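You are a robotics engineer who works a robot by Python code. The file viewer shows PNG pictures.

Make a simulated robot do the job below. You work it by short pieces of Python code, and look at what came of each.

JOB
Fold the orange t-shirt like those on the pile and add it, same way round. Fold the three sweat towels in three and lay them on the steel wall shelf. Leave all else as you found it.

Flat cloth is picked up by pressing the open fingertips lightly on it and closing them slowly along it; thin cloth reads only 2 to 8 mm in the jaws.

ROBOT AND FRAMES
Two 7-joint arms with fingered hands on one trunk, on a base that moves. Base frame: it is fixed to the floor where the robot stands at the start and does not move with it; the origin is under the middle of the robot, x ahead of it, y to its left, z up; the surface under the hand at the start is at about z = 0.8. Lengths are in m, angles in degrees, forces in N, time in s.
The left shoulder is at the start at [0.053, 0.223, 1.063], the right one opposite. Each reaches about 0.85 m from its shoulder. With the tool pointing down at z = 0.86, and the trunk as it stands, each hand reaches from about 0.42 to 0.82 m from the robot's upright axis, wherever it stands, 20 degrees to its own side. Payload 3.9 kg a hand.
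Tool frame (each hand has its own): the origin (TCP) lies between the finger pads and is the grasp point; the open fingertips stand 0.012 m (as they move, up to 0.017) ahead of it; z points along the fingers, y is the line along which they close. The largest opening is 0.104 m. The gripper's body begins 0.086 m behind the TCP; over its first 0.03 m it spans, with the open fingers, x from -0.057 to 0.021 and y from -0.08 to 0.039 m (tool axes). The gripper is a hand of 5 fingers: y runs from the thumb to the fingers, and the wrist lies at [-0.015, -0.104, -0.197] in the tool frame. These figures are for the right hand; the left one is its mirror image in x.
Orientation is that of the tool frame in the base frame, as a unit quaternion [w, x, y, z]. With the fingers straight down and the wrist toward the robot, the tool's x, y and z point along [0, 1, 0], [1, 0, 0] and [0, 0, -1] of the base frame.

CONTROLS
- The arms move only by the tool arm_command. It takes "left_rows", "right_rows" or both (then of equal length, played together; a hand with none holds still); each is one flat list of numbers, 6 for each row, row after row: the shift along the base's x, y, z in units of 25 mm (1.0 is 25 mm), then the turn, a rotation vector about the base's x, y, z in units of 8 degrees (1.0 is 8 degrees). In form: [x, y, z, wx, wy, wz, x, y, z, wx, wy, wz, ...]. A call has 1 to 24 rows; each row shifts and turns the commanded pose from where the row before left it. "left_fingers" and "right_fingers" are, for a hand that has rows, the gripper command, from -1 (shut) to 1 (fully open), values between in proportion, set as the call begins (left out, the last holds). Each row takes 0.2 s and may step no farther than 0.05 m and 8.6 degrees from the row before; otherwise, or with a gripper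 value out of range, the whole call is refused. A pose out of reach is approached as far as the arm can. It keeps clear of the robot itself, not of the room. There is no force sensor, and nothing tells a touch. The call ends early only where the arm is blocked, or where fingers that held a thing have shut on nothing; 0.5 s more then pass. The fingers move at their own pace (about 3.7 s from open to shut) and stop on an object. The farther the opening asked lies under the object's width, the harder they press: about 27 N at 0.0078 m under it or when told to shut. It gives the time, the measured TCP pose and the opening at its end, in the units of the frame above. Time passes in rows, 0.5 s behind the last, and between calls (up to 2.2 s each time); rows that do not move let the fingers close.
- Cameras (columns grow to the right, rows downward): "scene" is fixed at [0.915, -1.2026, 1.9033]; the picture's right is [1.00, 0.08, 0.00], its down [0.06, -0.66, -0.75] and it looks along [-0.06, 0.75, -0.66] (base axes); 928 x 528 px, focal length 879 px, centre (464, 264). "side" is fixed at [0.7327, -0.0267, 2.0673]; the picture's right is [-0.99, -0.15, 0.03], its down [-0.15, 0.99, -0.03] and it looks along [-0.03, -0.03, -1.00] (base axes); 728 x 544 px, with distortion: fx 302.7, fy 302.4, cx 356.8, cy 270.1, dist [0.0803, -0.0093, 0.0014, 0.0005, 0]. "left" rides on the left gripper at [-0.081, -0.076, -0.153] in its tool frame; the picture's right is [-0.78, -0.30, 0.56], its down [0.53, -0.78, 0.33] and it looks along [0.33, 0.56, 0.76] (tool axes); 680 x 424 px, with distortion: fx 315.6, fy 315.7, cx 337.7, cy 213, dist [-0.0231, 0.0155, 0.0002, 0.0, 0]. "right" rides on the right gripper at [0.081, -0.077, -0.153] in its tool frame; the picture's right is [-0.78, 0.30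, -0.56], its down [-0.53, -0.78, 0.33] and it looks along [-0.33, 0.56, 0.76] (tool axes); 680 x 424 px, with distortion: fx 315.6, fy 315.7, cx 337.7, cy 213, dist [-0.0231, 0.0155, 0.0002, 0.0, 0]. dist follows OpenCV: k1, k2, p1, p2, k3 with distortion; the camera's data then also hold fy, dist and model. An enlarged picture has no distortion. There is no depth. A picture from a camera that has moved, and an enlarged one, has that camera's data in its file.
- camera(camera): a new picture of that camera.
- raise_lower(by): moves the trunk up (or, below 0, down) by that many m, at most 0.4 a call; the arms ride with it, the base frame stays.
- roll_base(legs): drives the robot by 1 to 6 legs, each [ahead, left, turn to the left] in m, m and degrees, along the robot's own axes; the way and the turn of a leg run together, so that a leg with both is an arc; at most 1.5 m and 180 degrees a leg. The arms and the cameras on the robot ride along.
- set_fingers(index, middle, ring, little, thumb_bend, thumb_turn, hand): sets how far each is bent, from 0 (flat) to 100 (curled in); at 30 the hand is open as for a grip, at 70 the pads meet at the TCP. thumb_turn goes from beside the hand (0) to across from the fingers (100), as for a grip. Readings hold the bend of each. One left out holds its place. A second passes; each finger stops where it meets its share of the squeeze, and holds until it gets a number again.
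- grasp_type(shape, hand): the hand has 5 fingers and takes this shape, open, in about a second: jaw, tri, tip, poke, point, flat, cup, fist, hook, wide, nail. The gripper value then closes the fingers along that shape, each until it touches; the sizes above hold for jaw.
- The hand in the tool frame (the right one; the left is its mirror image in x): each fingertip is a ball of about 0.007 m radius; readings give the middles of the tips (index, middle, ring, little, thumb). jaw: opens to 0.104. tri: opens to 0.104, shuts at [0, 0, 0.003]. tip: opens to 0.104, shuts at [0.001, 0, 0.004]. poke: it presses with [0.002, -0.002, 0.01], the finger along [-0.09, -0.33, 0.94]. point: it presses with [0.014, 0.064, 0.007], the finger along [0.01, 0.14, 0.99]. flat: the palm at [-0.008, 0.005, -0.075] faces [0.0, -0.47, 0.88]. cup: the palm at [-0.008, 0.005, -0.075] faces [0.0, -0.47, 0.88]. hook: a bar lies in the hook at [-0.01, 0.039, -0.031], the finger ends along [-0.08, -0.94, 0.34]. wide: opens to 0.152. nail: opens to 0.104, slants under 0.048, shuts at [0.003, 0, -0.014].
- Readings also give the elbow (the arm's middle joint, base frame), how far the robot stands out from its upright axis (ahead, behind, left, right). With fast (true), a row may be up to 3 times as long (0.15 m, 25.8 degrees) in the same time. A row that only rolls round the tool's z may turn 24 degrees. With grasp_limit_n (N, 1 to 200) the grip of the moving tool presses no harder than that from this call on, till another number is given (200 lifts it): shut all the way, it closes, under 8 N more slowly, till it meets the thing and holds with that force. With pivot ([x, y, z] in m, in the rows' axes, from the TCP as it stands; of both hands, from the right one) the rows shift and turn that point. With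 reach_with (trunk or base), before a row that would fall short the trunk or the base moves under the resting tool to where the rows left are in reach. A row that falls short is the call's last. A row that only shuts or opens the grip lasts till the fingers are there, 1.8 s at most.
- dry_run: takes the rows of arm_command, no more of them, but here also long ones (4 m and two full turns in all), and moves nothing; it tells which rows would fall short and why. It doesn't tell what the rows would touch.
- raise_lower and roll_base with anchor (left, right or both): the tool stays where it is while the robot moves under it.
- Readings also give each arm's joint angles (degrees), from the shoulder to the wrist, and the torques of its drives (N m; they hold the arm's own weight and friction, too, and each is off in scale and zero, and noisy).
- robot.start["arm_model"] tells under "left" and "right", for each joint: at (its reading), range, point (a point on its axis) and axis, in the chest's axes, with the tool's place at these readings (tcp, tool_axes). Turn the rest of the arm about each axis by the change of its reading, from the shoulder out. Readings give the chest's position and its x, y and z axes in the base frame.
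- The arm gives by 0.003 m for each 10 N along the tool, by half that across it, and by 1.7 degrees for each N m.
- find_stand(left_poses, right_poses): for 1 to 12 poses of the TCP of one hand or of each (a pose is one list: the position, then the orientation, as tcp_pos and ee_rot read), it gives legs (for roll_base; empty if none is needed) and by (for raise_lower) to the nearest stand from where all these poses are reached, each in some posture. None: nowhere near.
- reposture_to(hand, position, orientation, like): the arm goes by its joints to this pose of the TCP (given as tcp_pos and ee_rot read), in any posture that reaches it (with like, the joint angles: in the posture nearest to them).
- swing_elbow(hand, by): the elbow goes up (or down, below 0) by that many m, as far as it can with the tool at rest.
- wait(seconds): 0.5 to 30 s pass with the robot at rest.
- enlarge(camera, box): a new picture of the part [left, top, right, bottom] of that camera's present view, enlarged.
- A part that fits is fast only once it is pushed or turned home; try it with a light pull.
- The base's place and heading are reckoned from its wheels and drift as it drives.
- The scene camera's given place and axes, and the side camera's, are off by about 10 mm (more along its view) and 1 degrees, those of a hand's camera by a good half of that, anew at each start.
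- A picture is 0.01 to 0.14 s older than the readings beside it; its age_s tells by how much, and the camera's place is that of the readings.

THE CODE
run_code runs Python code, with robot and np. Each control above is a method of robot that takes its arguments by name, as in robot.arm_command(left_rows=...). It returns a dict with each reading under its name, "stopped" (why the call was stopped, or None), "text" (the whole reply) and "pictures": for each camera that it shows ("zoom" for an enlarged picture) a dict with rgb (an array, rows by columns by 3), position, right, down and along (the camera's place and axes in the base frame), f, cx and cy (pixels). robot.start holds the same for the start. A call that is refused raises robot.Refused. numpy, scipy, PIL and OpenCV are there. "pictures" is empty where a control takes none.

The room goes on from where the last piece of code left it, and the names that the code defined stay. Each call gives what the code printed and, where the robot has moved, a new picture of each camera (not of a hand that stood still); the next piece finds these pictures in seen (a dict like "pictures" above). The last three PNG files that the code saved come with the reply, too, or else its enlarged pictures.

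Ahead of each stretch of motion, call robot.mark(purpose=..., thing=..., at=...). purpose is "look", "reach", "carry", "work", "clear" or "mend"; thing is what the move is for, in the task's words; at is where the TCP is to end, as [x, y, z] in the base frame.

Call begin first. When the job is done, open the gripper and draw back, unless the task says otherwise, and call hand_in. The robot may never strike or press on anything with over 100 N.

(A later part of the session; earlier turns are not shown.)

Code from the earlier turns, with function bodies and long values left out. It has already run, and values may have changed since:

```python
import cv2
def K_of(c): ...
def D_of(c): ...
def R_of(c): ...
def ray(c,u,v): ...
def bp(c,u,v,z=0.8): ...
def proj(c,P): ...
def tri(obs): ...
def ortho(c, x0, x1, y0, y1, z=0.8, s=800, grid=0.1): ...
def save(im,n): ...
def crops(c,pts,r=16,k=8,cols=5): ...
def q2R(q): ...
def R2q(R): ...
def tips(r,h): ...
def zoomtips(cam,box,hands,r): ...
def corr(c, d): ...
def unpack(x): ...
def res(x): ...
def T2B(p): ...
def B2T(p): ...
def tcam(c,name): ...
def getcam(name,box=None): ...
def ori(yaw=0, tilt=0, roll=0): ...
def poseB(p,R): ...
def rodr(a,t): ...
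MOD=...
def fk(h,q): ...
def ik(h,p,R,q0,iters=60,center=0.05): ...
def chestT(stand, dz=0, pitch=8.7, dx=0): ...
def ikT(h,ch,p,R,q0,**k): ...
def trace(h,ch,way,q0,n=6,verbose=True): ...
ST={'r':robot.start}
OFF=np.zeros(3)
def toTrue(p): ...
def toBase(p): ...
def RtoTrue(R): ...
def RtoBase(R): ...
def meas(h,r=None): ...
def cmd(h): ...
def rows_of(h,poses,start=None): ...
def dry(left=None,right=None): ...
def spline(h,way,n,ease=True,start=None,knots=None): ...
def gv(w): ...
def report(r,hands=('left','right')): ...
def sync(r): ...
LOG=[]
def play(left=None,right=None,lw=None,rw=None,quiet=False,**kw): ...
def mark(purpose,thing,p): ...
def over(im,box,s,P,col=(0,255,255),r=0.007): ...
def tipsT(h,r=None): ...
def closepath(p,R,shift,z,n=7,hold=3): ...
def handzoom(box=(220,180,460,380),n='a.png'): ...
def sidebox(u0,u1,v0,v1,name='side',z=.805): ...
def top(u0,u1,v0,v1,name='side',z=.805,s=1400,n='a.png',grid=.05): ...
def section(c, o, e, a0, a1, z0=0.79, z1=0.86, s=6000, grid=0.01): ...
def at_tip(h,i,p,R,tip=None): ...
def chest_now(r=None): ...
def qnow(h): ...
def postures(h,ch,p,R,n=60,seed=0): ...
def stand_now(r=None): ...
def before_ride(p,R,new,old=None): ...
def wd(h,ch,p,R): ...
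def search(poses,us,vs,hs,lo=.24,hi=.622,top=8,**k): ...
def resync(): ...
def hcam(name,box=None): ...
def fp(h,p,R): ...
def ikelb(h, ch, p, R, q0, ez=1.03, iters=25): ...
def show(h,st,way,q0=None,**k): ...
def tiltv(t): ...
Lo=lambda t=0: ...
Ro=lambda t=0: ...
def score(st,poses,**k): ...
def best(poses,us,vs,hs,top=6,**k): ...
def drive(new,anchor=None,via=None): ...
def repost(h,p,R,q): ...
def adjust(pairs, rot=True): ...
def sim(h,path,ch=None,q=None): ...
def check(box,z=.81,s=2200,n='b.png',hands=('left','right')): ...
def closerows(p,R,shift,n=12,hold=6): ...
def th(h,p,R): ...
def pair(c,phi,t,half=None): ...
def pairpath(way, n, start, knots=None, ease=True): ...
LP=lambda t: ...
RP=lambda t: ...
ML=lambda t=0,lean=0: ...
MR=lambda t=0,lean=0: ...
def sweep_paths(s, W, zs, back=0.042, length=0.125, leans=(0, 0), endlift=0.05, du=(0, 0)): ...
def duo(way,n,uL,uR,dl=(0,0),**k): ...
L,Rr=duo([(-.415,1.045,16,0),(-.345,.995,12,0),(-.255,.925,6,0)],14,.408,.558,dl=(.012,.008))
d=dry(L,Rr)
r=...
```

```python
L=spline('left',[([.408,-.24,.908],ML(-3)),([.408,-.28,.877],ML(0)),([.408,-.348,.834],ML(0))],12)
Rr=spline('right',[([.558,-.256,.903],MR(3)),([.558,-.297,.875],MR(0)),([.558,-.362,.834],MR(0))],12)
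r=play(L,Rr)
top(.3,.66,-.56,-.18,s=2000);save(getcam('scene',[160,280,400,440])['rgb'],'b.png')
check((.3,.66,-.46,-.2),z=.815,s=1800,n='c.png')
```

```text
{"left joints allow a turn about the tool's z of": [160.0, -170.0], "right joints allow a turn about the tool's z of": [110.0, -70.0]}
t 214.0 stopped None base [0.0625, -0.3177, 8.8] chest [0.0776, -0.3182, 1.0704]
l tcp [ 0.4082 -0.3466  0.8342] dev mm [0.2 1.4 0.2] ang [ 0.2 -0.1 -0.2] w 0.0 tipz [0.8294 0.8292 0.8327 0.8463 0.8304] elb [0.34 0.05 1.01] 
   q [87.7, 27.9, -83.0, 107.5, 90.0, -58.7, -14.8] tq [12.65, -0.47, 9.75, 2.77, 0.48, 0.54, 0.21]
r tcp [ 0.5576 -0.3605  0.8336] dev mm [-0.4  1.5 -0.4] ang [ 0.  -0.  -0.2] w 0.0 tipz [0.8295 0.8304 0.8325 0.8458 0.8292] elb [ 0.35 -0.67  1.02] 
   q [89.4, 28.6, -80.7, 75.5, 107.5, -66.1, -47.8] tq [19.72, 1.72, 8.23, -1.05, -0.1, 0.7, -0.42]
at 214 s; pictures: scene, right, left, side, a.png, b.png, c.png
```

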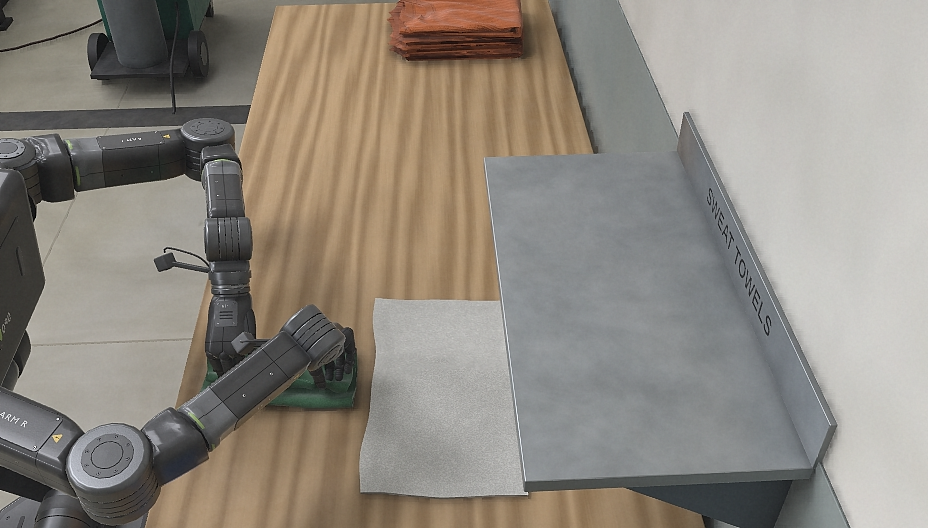

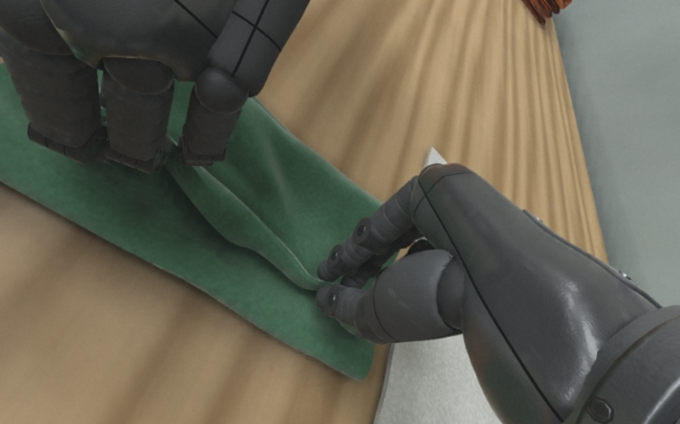

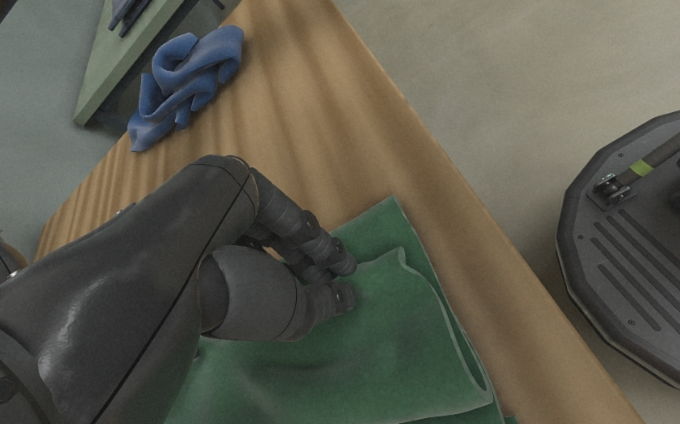

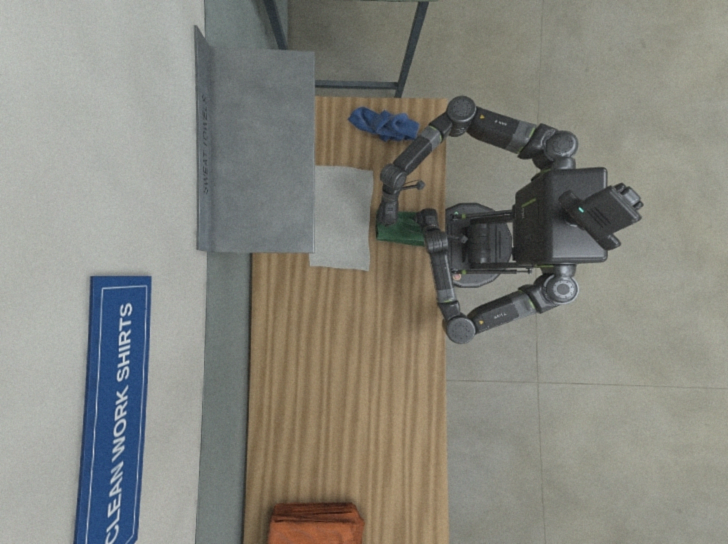

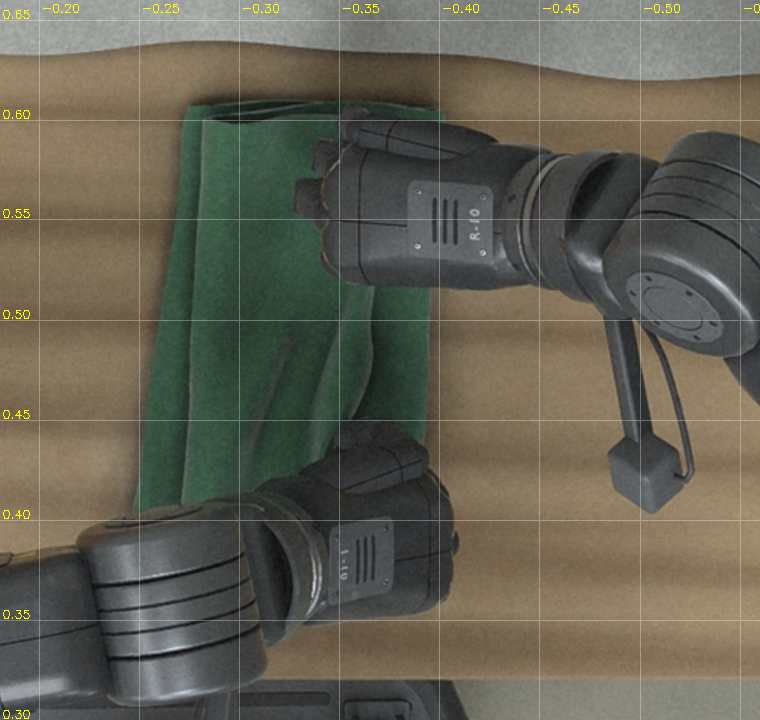

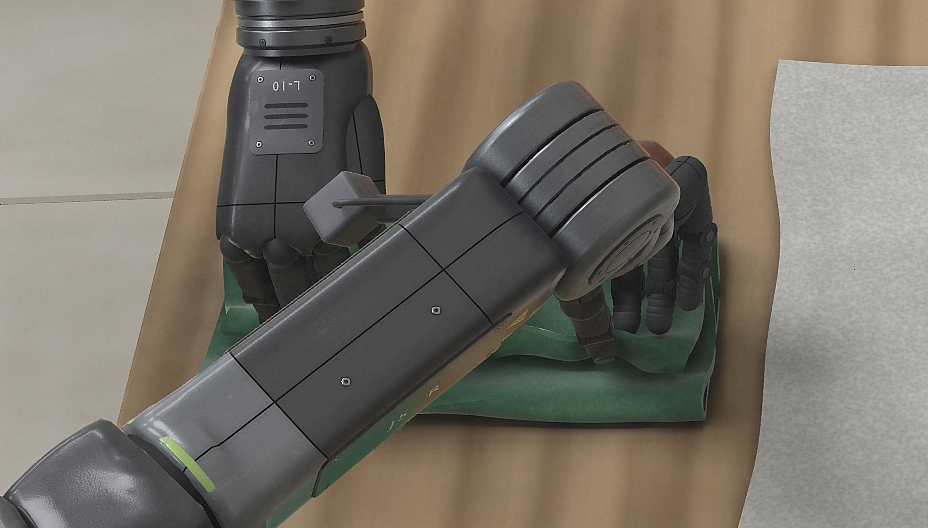

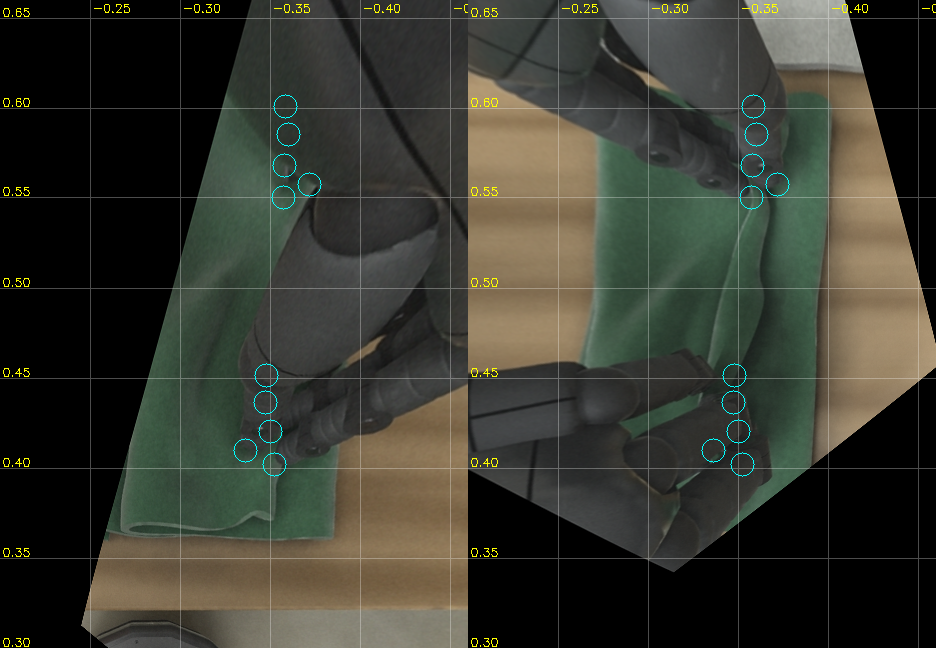

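```python
mark('clear','green sweat towel',[.558,-.38,.89])
L=spline('left',[([.408,-.352,.830],ML(0)),([.408,-.368,.829],ML(0))],7,ease=False,knots=[0,.25,1])
Rr=spline('right',[([.558,-.366,.830],MR(0)),([.558,-.382,.829],MR(0))],7,ease=False,knots=[0,.25,1])
L+=spline('left',[([.408,-.368,.85],ML(0)),([.40,-.30,.92],ori(-80))],8,start=L[-1])
Rr+=spline('right',[([.558,-.382,.85],MR(0)),([.54,-.41,.92],ori(70))],8,start=Rr[-1])
r=play(L,Rr,.04,.04,grasp_limit_n=10)
top(.3,.66,-.56,-.18,s=2000);save(getcam('scene',[160,280,400,440])['rgb'],'b.png')
```

```text
{"left joints allow a turn about the tool's z of": [170.0, -190.0], "right joints allow a turn about the tool's z of": [210.0, -130.0]}
t 217.5 stopped None base [0.0625, -0.3177, 8.8] chest [0.0779, -0.3182, 1.069]
l tcp [ 0.4007 -0.2986  0.9207] dev mm [0.7 1.4 0.7] ang [-0.1 -0.1 -0.1] w 0.0382 tipz [0.9164 0.9171 0.9208 0.9329 0.918 ] elb [0.32 0.09 1.06] 
   q [96.3, 36.9, -76.5, 116.2, 94.7, -64.6, -2.1] tq [12.66, -0.02, 10.04, -0.25, 0.11, 0.66, 0.02]
r tcp [ 0.5406 -0.4088  0.9203] dev mm [0.6 1.2 0.3] ang [-0.1  0.1 -0. ] w 0.0382 tipz [0.9166 0.9166 0.9202 0.9326 0.9175] elb [ 0.32 -0.73  1.07] 
   q [99.8, 41.1, -81.8, 92.0, 103.0, -63.8, -19.7] tq [16.87, 0.7, 8.59, -1.04, 0.33, 0.62, -0.33]
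at 218 s; pictures: scene, right, left, side, a.png, b.png
```

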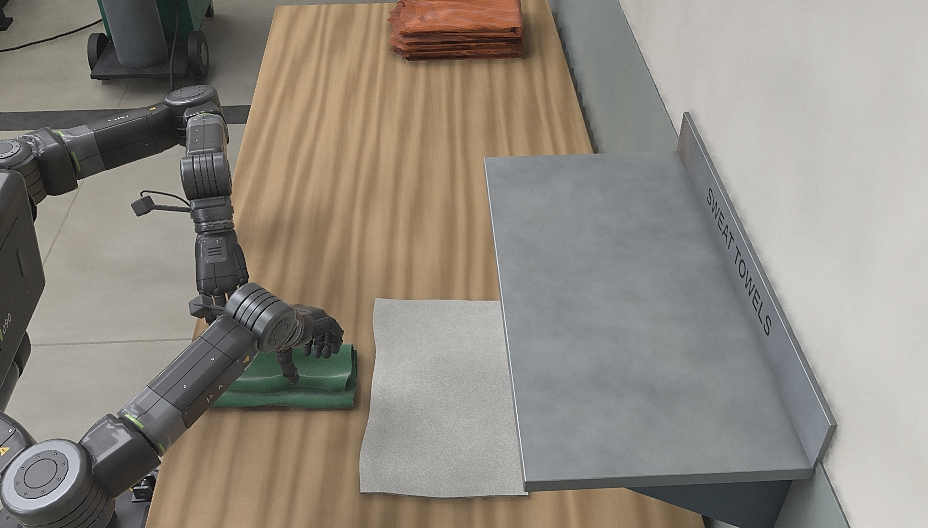

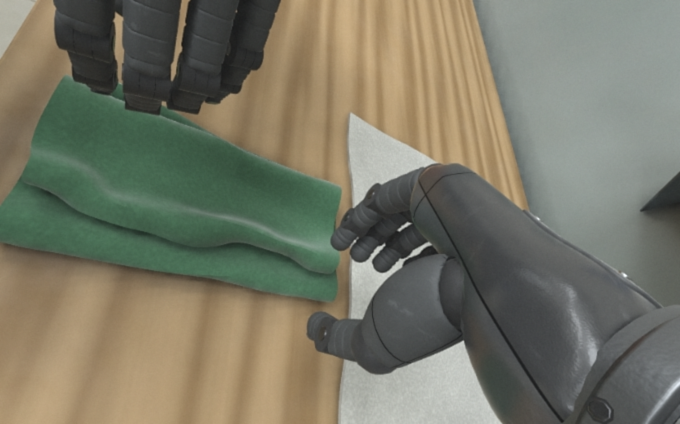

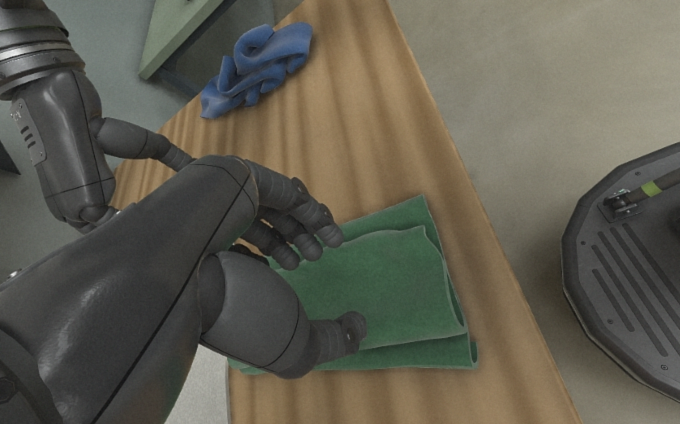

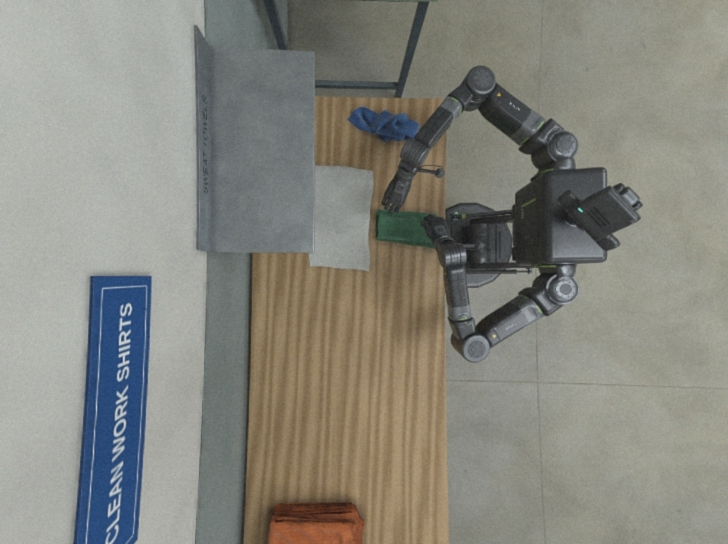

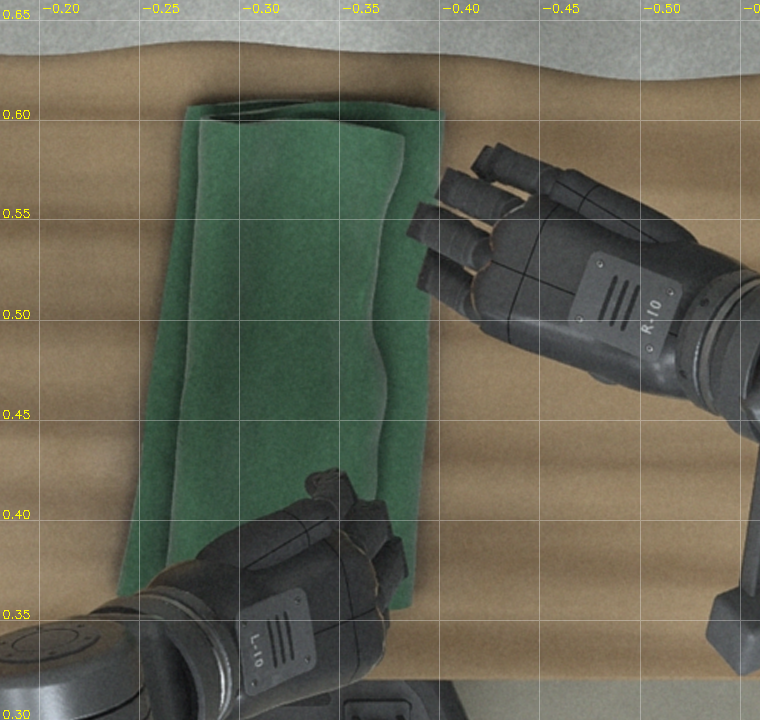

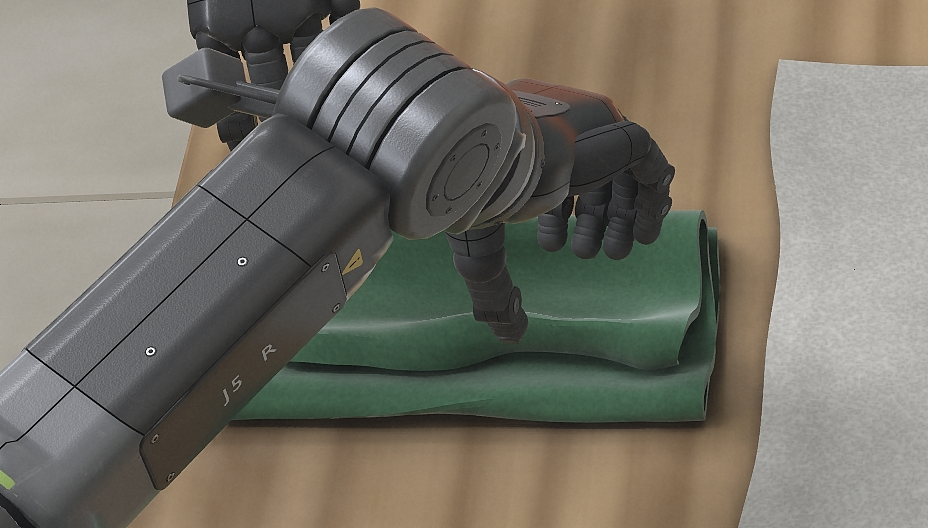

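```python
print(stand_now(), OFF)
c=getcam('scene'); save(c['rgb'],'scene.png')
top(0.25,1.15,-0.95,0.05,'side')
```

```text
[-0.00264455 -0.31495009  0.82494224] [-0.02046175  0.00834867  0.24494224]
at 218 s; pictures: scene.png, a.png
```

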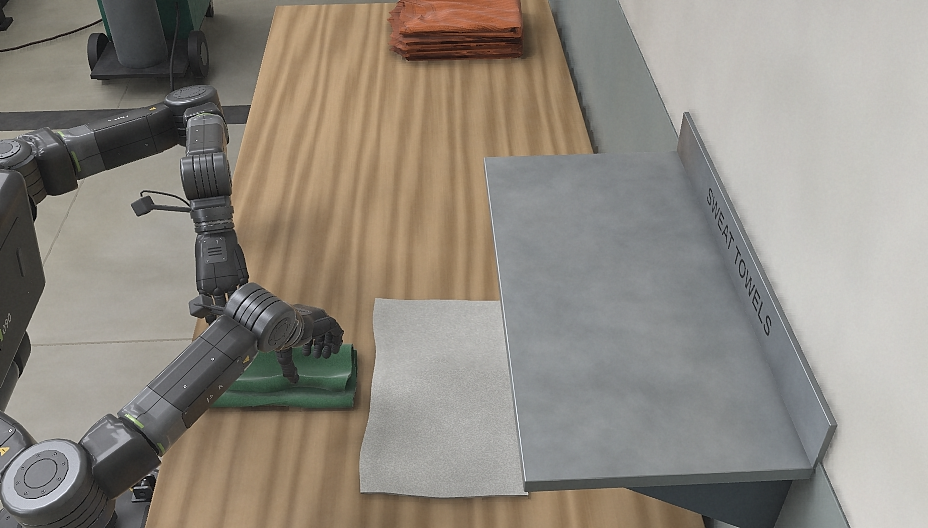

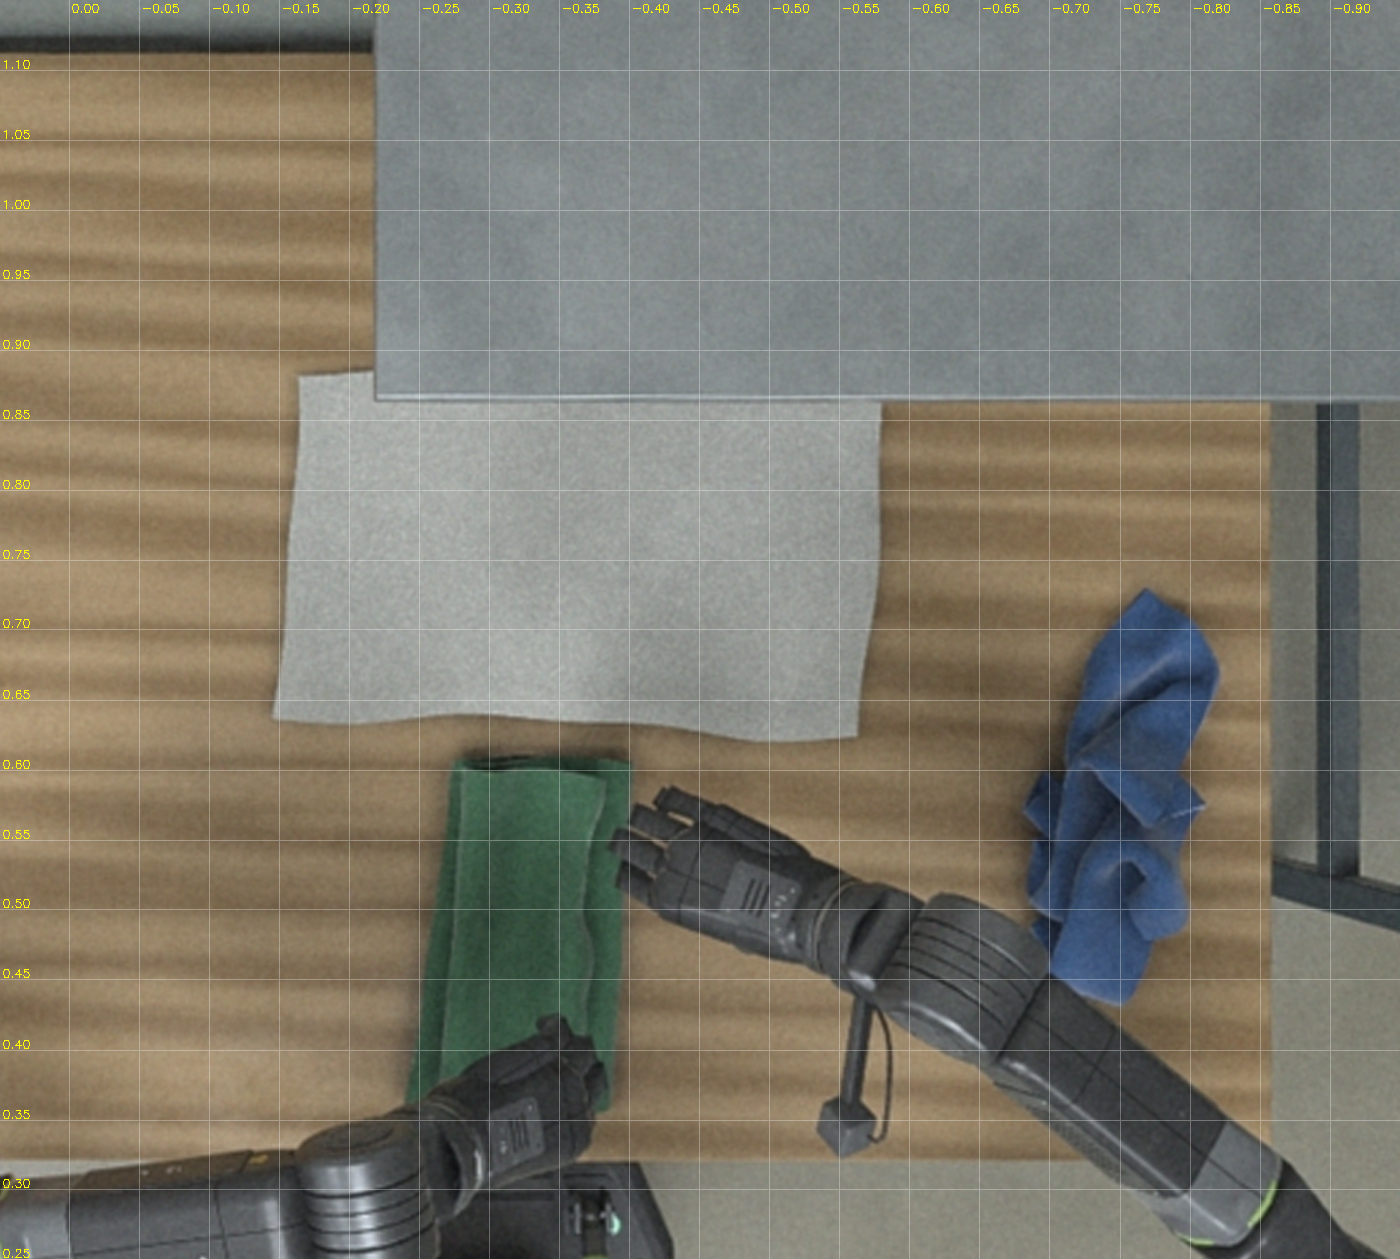

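```python
c=getcam('scene',[200,300,400,430]); save(c['rgb'],'scene.png')
handzoom()
```

```text
at 218 s; pictures: scene.png, a.png
```

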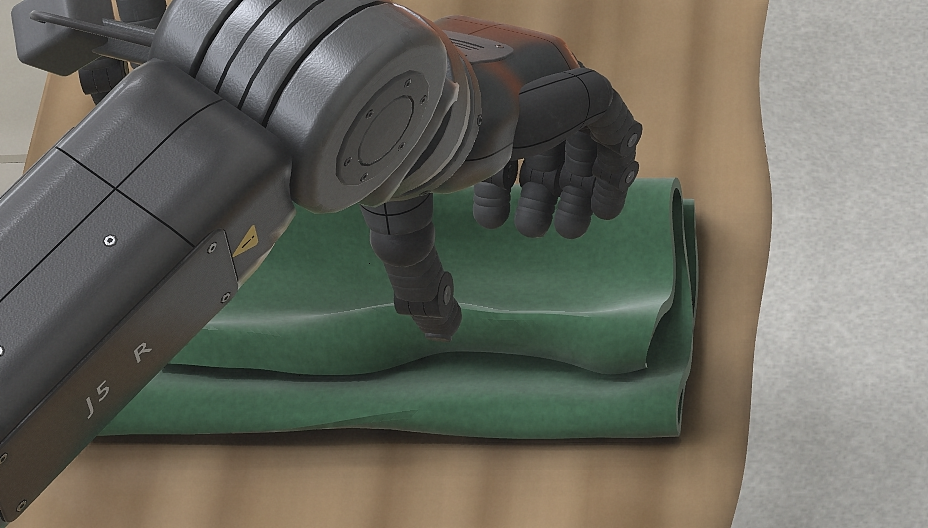

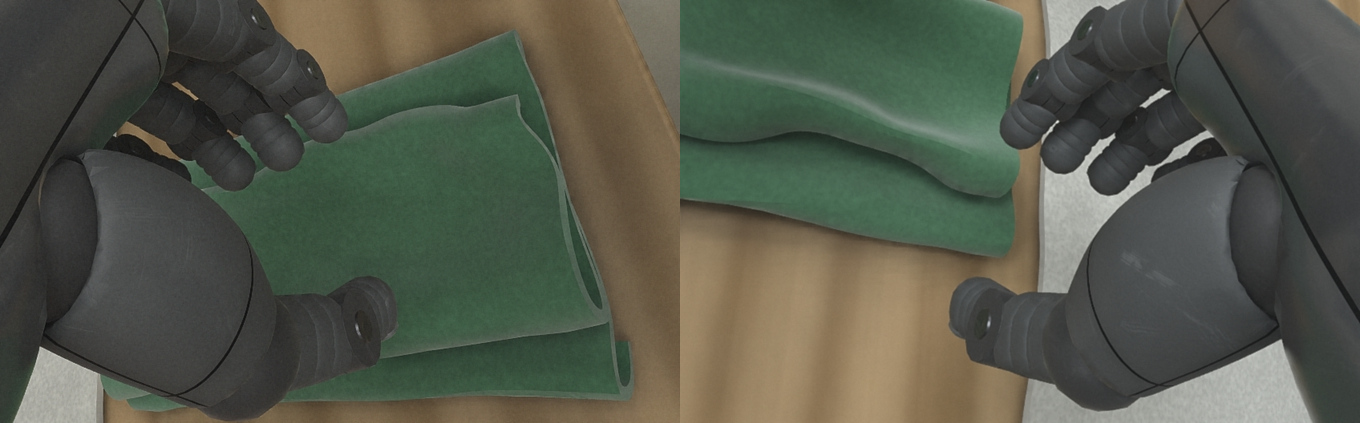

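```python
c=hcam('left',[370,230,480,390]);print(c['rgb'].shape); save(c['rgb'],'a.png')
c=hcam('left'); save(cv2.resize(c['rgb'],None,fx=2,fy=2,interpolation=cv2.INTER_CUBIC),'b.png')
check((0.33,0.65,-0.45,-0.2),z=0.81,s=2400,n='c.png')
```

```text
(423, 680, 3)
at 218 s; pictures: a.png, b.png, c.png
```

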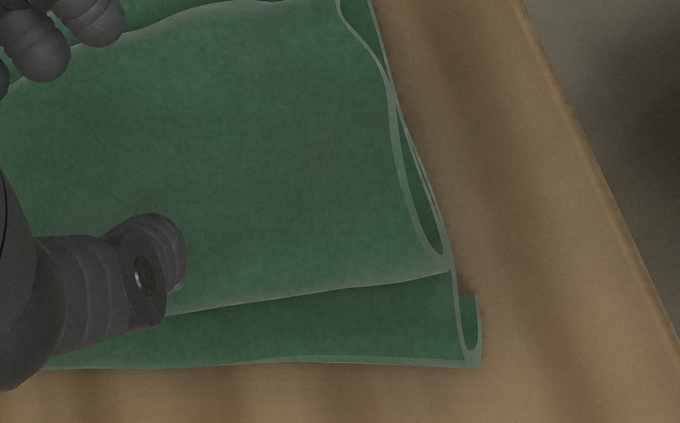

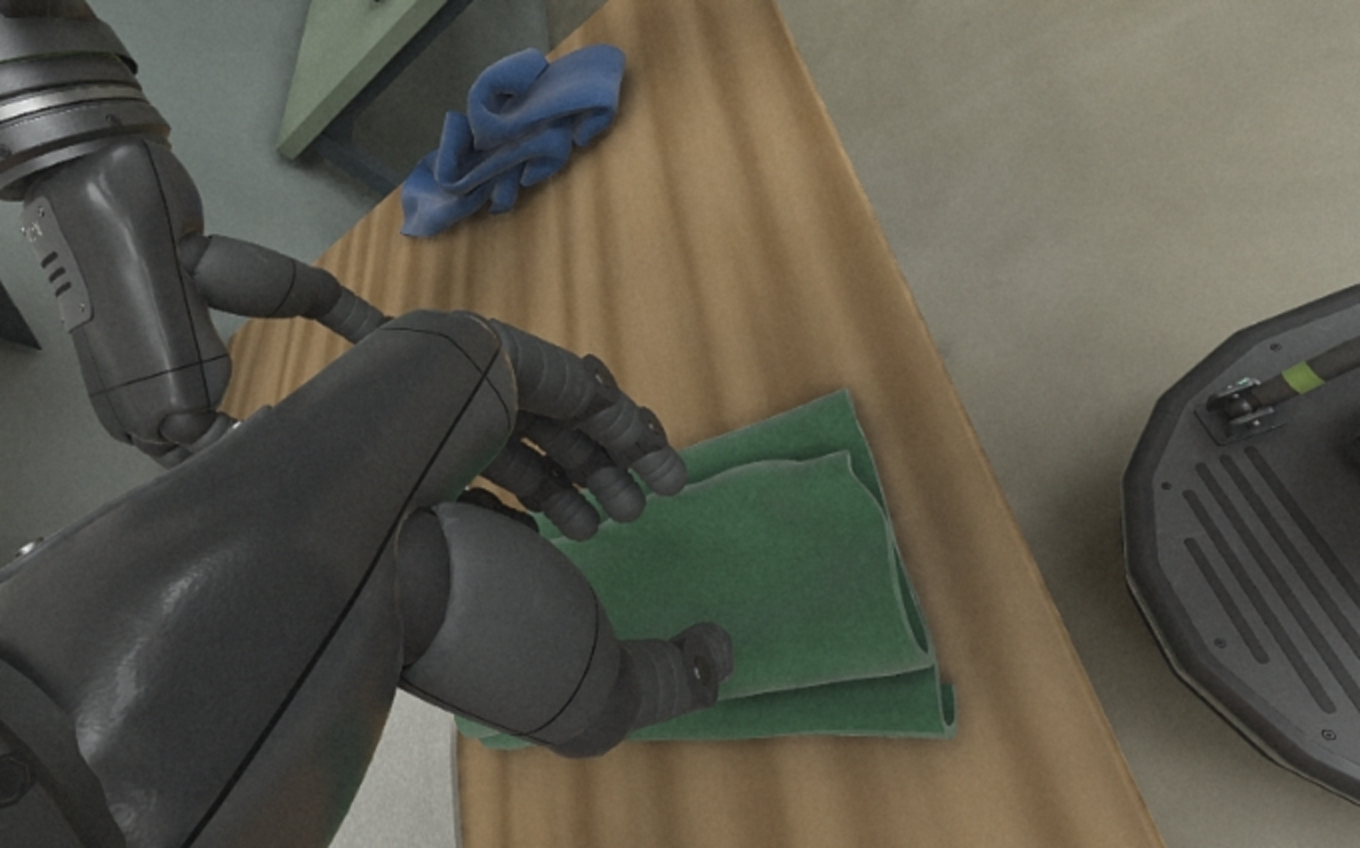

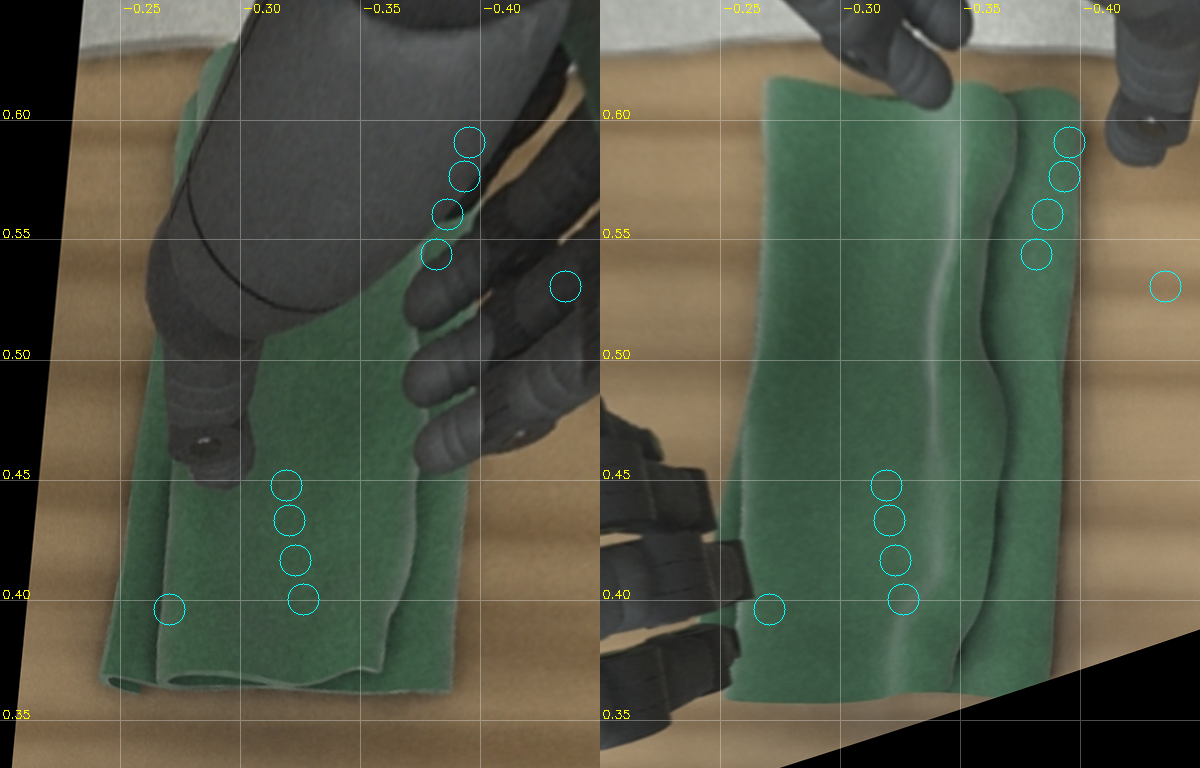

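```python
c=hcam('left',[380,185,480,290]); a=c['rgb']
c=hcam('right',[290,200,370,310]); b=c['rgb']
c=getcam('scene',[320,335,375,415]); d=c['rgb']
print(a.shape,b.shape,d.shape)
def g(im,k=1.8): return np.clip(im.astype(float)*k,0,255).astype(np.uint8)
save(g(a),'a.png');save(g(b,1.5),'b.png');save(g(d,1.4),'c.png')
```

```text
(423, 680, 3) (423, 680, 3) (528, 928, 3)
at 218 s; pictures: a.png, b.png, c.png
```

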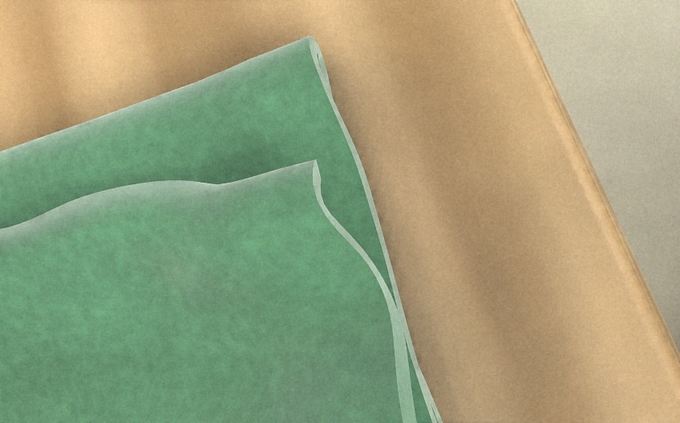

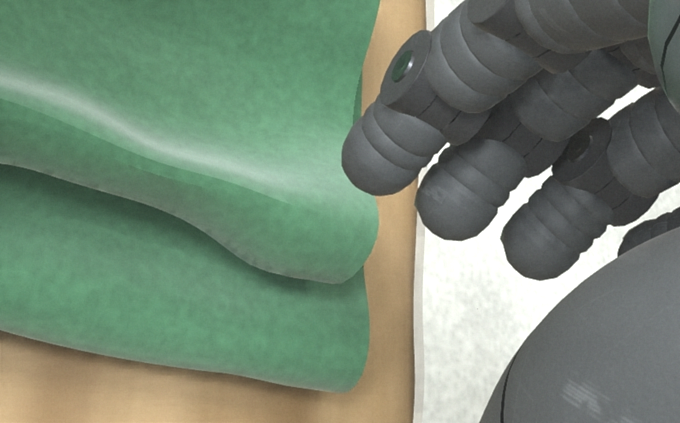

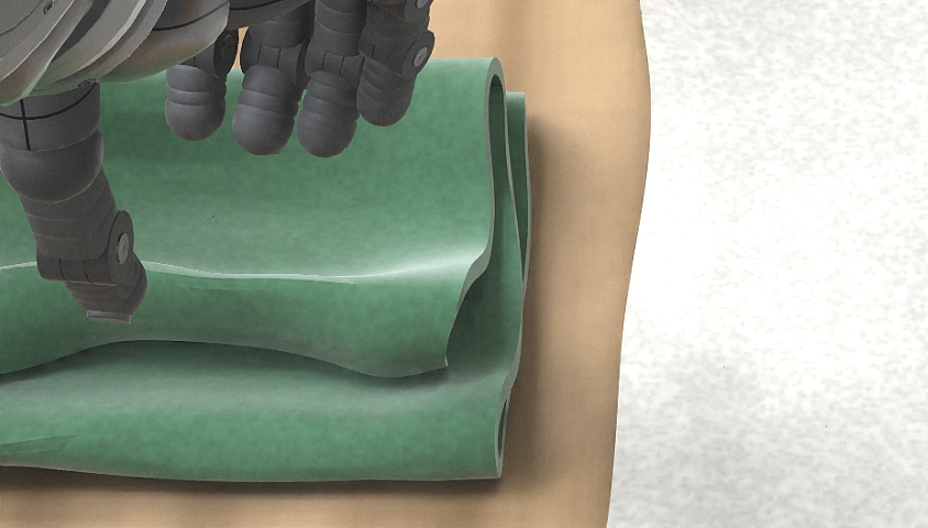

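```python
print(ST['r']['text'])
import re
st=set()
for t in LOG:
    m=re.search(r'robot x, y, heading[^\n]*',t)
    if m: st.add(m.group(0)[:70])
print(st)
print(np.degrees(MOD['right']['rng']).round(0), MOD['right']['P'].round(3))
c=getcam('side'); save(cv2.resize(c['rgb'],None,fx=2,fy=2,interpolation=cv2.INTER_CUBIC),'a.png')
c=hcam('right'); save(cv2.resize(c['rgb'],None,fx=2,fy=2,interpolation=cv2.INTER_CUBIC),'b.png')
```

```text
time_s: 217.5
left_tcp_pos: [0.4597, -0.2455, 0.9207]
left_ee_rot: [0.001, 0.988, 0.155, 0.001]
left_gripper_width: 0.0382
left_shape: jaw
left_bend: [55.0, 55.0, 55.0, 55.0, 55.0, 100.0]
left_fingertips: [[-0.0055, 0.0274, 0.0044], [0.0113, 0.027, 0.0037], [0.0283, 0.0272, 0.0], [0.0427, 0.0285, -0.0121], [0.0, -0.0282, 0.0026]]
left_joint angles: [96.3, 36.9, -76.5, 116.2, 94.7, -64.6, -2.1]
left_joint torques: [12.66, -0.02, 10.04, -0.25, 0.11, 0.66, 0.02]
left_elbow: [0.321, 0.13, 1.057]
right_tcp_pos: [0.6135, -0.3353, 0.9203]
right_ee_rot: [-0.001, 0.105, 0.995, -0.001]
right_gripper_width: 0.0382
right_shape: jaw
right_bend: [55.0, 54.0, 55.0, 55.0, 55.0, 100.0]
right_fingertips: [[0.0059, 0.0266, 0.0037], [-0.0113, 0.0281, 0.0036], [-0.0285, 0.0267, 0.0], [-0.0427, 0.0294, -0.0124], [0.0001, -0.0285, 0.0029]]
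right_joint angles: [99.8, 41.1, -81.8, 92.0, 103.0, -63.8, -19.7]
right_joint torques: [16.87, 0.7, 8.59, -1.04, 0.33, 0.62, -0.33]
right_elbow: [0.438, -0.689, 1.072]
left joints allow a turn about the tool's z of: [170.0, -190.0]
right joints allow a turn about the tool's z of: [210.0, -130.0]
trunk travel left (down, up): [-0.188, 0.204]
robot x, y, heading: [0.0625, -0.3177, 8.8]
stands out: [0.61, 0.42, 0.47, 0.5]
chest position: [0.0779, -0.3182, 1.069]
chest axes: [[0.976, 0.156, -0.152], [-0.1578, 0.9875, 0.0003], [0.1502, 0.0237, 0.9884]]
{'robot x, y, heading: [0.1959, 0.122, -7.3]', 'robot x, y, heading: [0.0625, -0.3176, 8.8]', 'robot x, y, heading: [-0.0003, -0.0011, -0.3]', 'robot x, y, heading: [0.0625, -0.3177, 8.8]', 'robot x, y, heading: [0.1945, -0.2378, 46.9]', 'robot x, y, heading: [0.0979, 0.7902, 9.5]', 'robot x, y, heading: [0.14, 0.2514, 48.0]'}
[[ -66.  170.]
 [ -23.  147.]
 [-147.  147.]
 [   2.  144.]
 [-164.  164.]
 [-115.  115.]
 [-172.  172.]] [[ 0.039 -0.156  0.   ]
 [ 0.039 -0.226  0.   ]
 [ 0.119 -0.236  0.056]
 [ 0.308 -0.239  0.187]
 [ 0.312 -0.14   0.191]
 [ 0.286  0.063  0.176]
 [ 0.325  0.063  0.137]]
at 218 s; pictures: a.png, b.png
```

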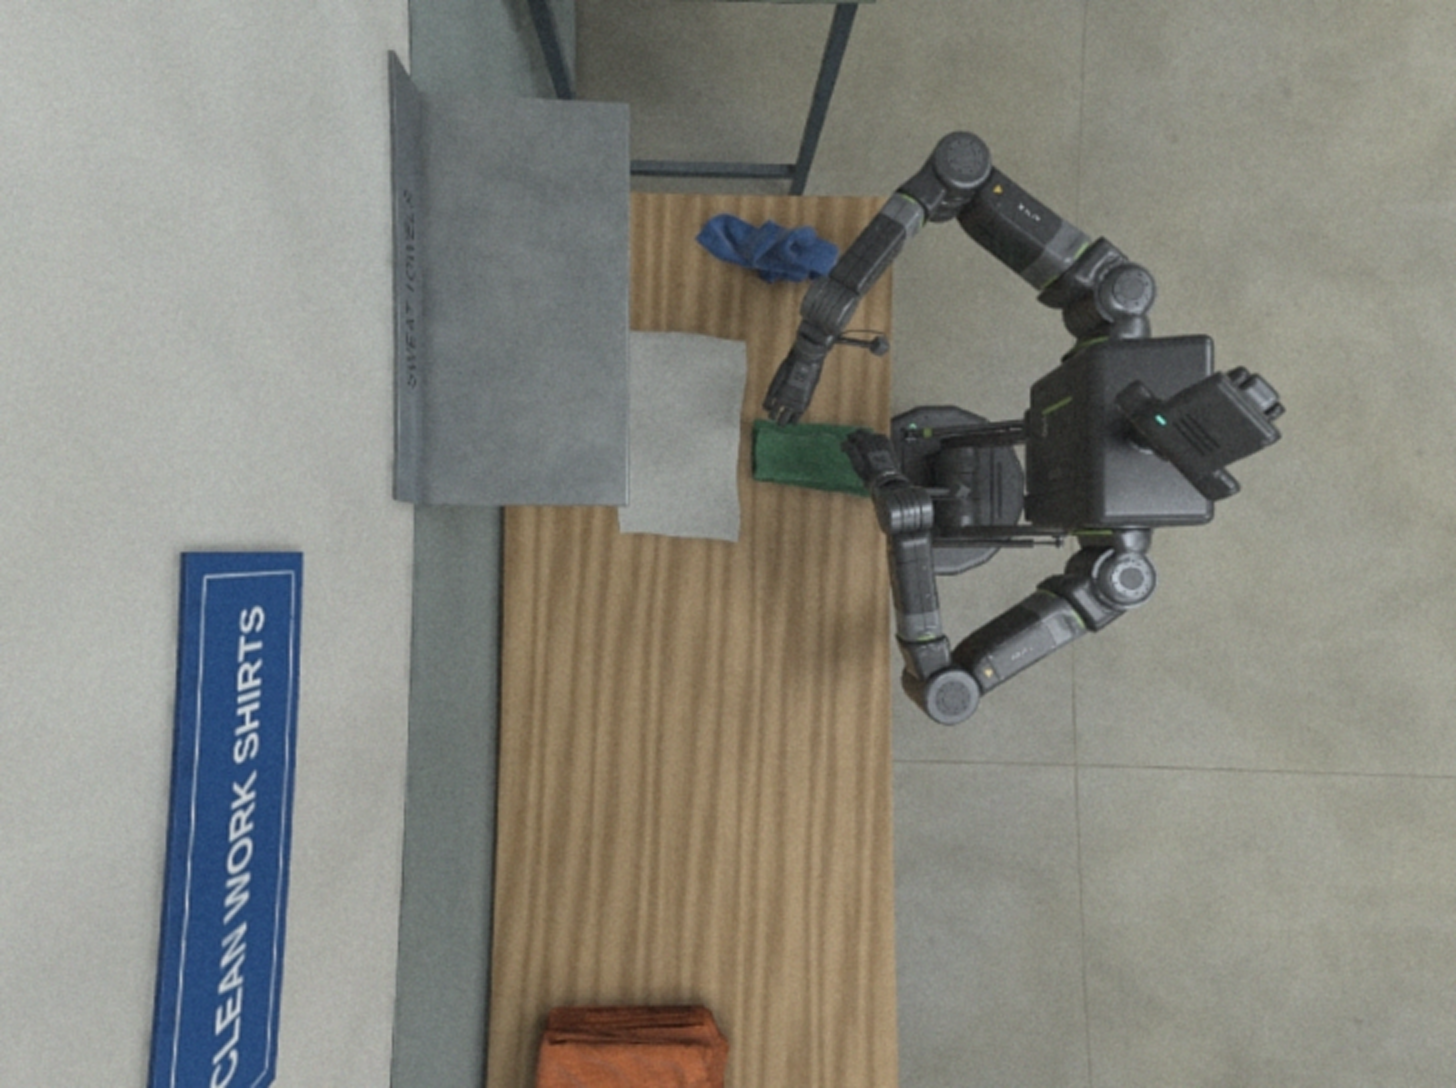

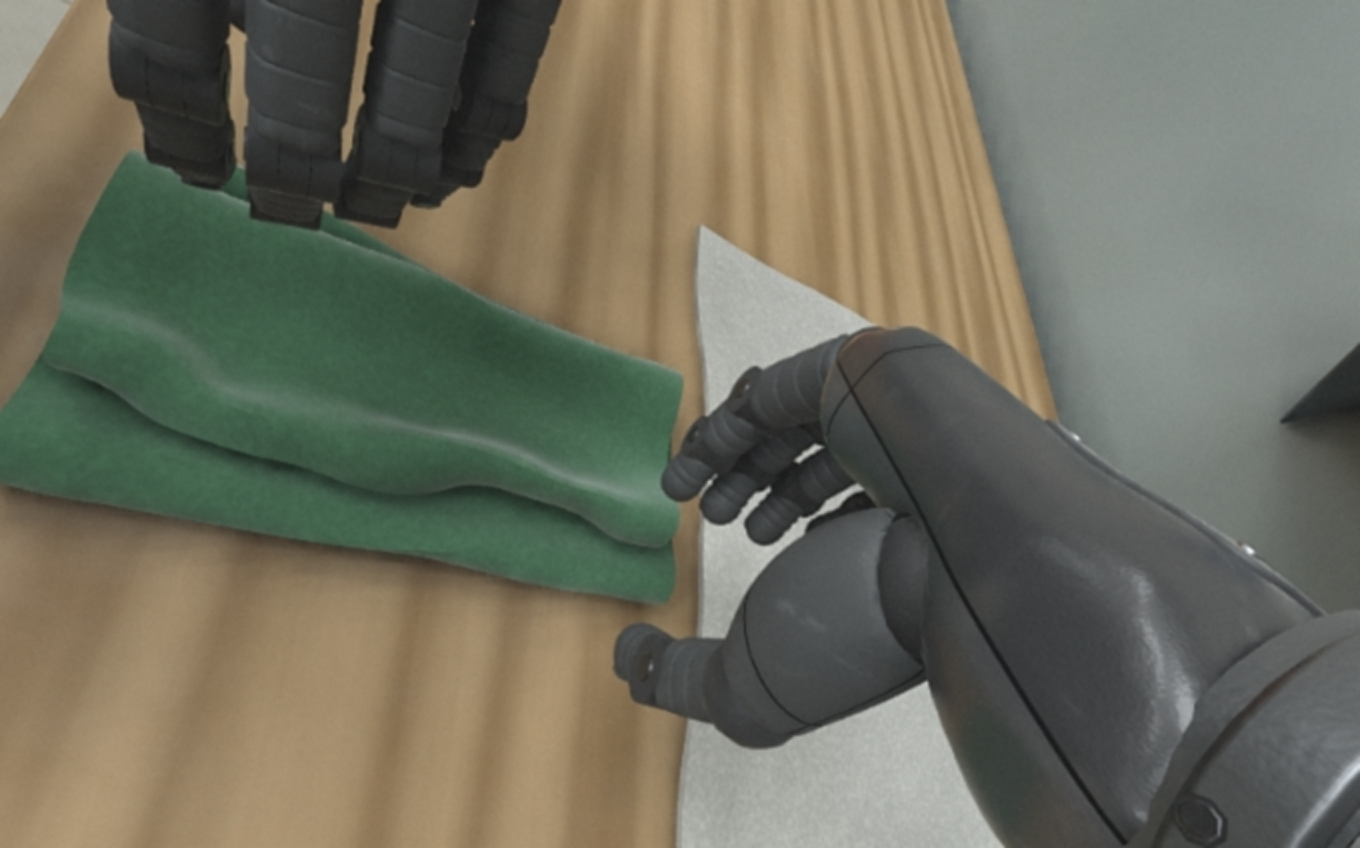

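```python
def shelfposes(v): return [('right',[1.085,v,1.34],ori(0,60)),('right',[0.99,v,1.24],ori(0,45)),('right',[0.88,v,1.16],ori(0,18))]
grey=[('right',[0.815,-0.43,0.812],MR(0,3)),('left',[0.665,-0.43,0.812],ML(0,0)),('right',[0.815,-0.29,0.92],MR(0,18)),('left',[0.665,-0.29,0.92],ML(-10,10)),('right',[0.82,-0.165,0.83],MR(-5,8)),('left',[0.67,-0.165,0.83],ML(-15,0)),('right',[0.665,-0.225,0.816],ori(0))]
search(shelfposes(-0.67)+shelfposes(-0.5)+grey,[0.18,0.19,0.2],np.arange(-0.5,-0.25,0.02),[15,18,21,24,27,30])
best(shelfposes(-0.67)+shelfposes(-0.5)+grey,[0.19],[-0.42,-0.38,-0.34],[21,25,29])
for p in shelfposes(-0.67)+shelfposes(-0.5)+grey:
    show(p[0],(0.19,-0.38,25),[p[1:]])
```

```text
[ 0.034  0.2   -0.42  30.     0.404  0.588]
[ 0.03   0.2   -0.4   30.     0.387  0.592]
[ 0.03   0.2   -0.44  30.     0.421  0.592]
[ 0.027  0.2   -0.42  27.     0.415  0.595]
[ 2.60e-02  2.00e-01 -4.40e-01  2.70e+01  4.32e-01  5.96e-01]
[ 2.60e-02  2.00e-01 -3.80e-01  3.00e+01  3.70e-01  5.96e-01]
[ 2.50e-02  1.90e-01 -4.20e-01  3.00e+01  4.09e-01  5.97e-01]
[ 2.40e-02  2.00e-01 -4.00e-01  2.70e+01  3.98e-01  5.98e-01]
[ 6.382  0.19  -0.42  21.   ]
[ 3.416  0.19  -0.38  21.   ]
[ 0.86  0.19 -0.42 29.  ]
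[ 0.86  0.19 -0.42 25.  ]
[ 0.859  0.19  -0.34  25.   ]
[ 0.859  0.19  -0.38  25.   ]
r [ 1.08 -0.67  1.34] e 0.000 [114.  40. -19.  34.  27. -39. -10.] elb [ 0.64 -0.64  1.15] wr [ 0.86 -0.68  1.35]
r [ 0.99 -0.67  1.24] e 0.000 [ 89.  55. -14.  76.  31. -70.   9.] elb [ 0.62 -0.72  1.05] wr [ 0.78 -0.68  1.31]
r [ 0.88 -0.67  1.16] e 0.000 [  86.   62.  -14.   89.   43. -103.   16.] elb [ 0.6  -0.75  1.05] wr [ 0.72 -0.69  1.32]
r [ 1.08 -0.5   1.34] e 0.000 [108.  24. -13.  42.  -1. -43.  10.] elb [ 0.65 -0.55  1.13] wr [ 0.86 -0.52  1.35]
r [ 0.99 -0.5   1.24] e 0.000 [ 92.  37. -22.  80.  12. -77.  22.] elb [ 0.65 -0.62  1.05] wr [ 0.78 -0.52  1.31]
r [ 0.88 -0.5   1.16] e 0.000 [  91.   40.  -21.   93.   26. -112.   27.] elb [ 0.65 -0.64  1.05] wr [ 0.72 -0.52  1.32]
r [ 0.82 -0.43  0.81] e 0.000 [ 86.  62. -82.  85. 110. -59. -51.] elb [ 0.6  -0.74  1.03] wr [ 0.82 -0.53  1.01]
l [ 0.66 -0.43  0.81] e 0.000 [ 92. -14. -91.  60. 111. -60. -49.] elb [ 0.47 -0.11  1.03] wr [ 0.68 -0.33  1.01]
r [ 0.82 -0.29  0.92] e 0.000 [ 90.  46. -68.  92.  83. -65. -27.] elb [ 0.64 -0.66  1.03] wr [ 0.77 -0.39  1.11]
l [ 0.66 -0.29  0.92] e 0.000 [ 92.  13. -74.  82. 111. -65. -54.] elb [0.41 0.03 1.03] wr [ 0.65 -0.15  1.1 ]
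r [ 0.82 -0.16  0.83] e 0.000 [ 92.  21. -82.  60.  91. -60. -32.] elb [ 0.66 -0.51  1.03] wr [ 0.81 -0.25  1.04]
l [ 0.67 -0.16  0.83] e 0.000 [ 91.  19. -90.  61. 137. -73. -84.] elb [0.39 0.06 1.02] wr [ 0.69 -0.01  0.99]
r [ 0.66 -0.22  0.82] e 0.000 [  93.   23.  -93.  110.   49. -101.  110.] elb [ 0.66 -0.53  1.03] wr [ 0.56 -0.24  1.01]
at 218 s; pictures: none, as the robot has not moved
```

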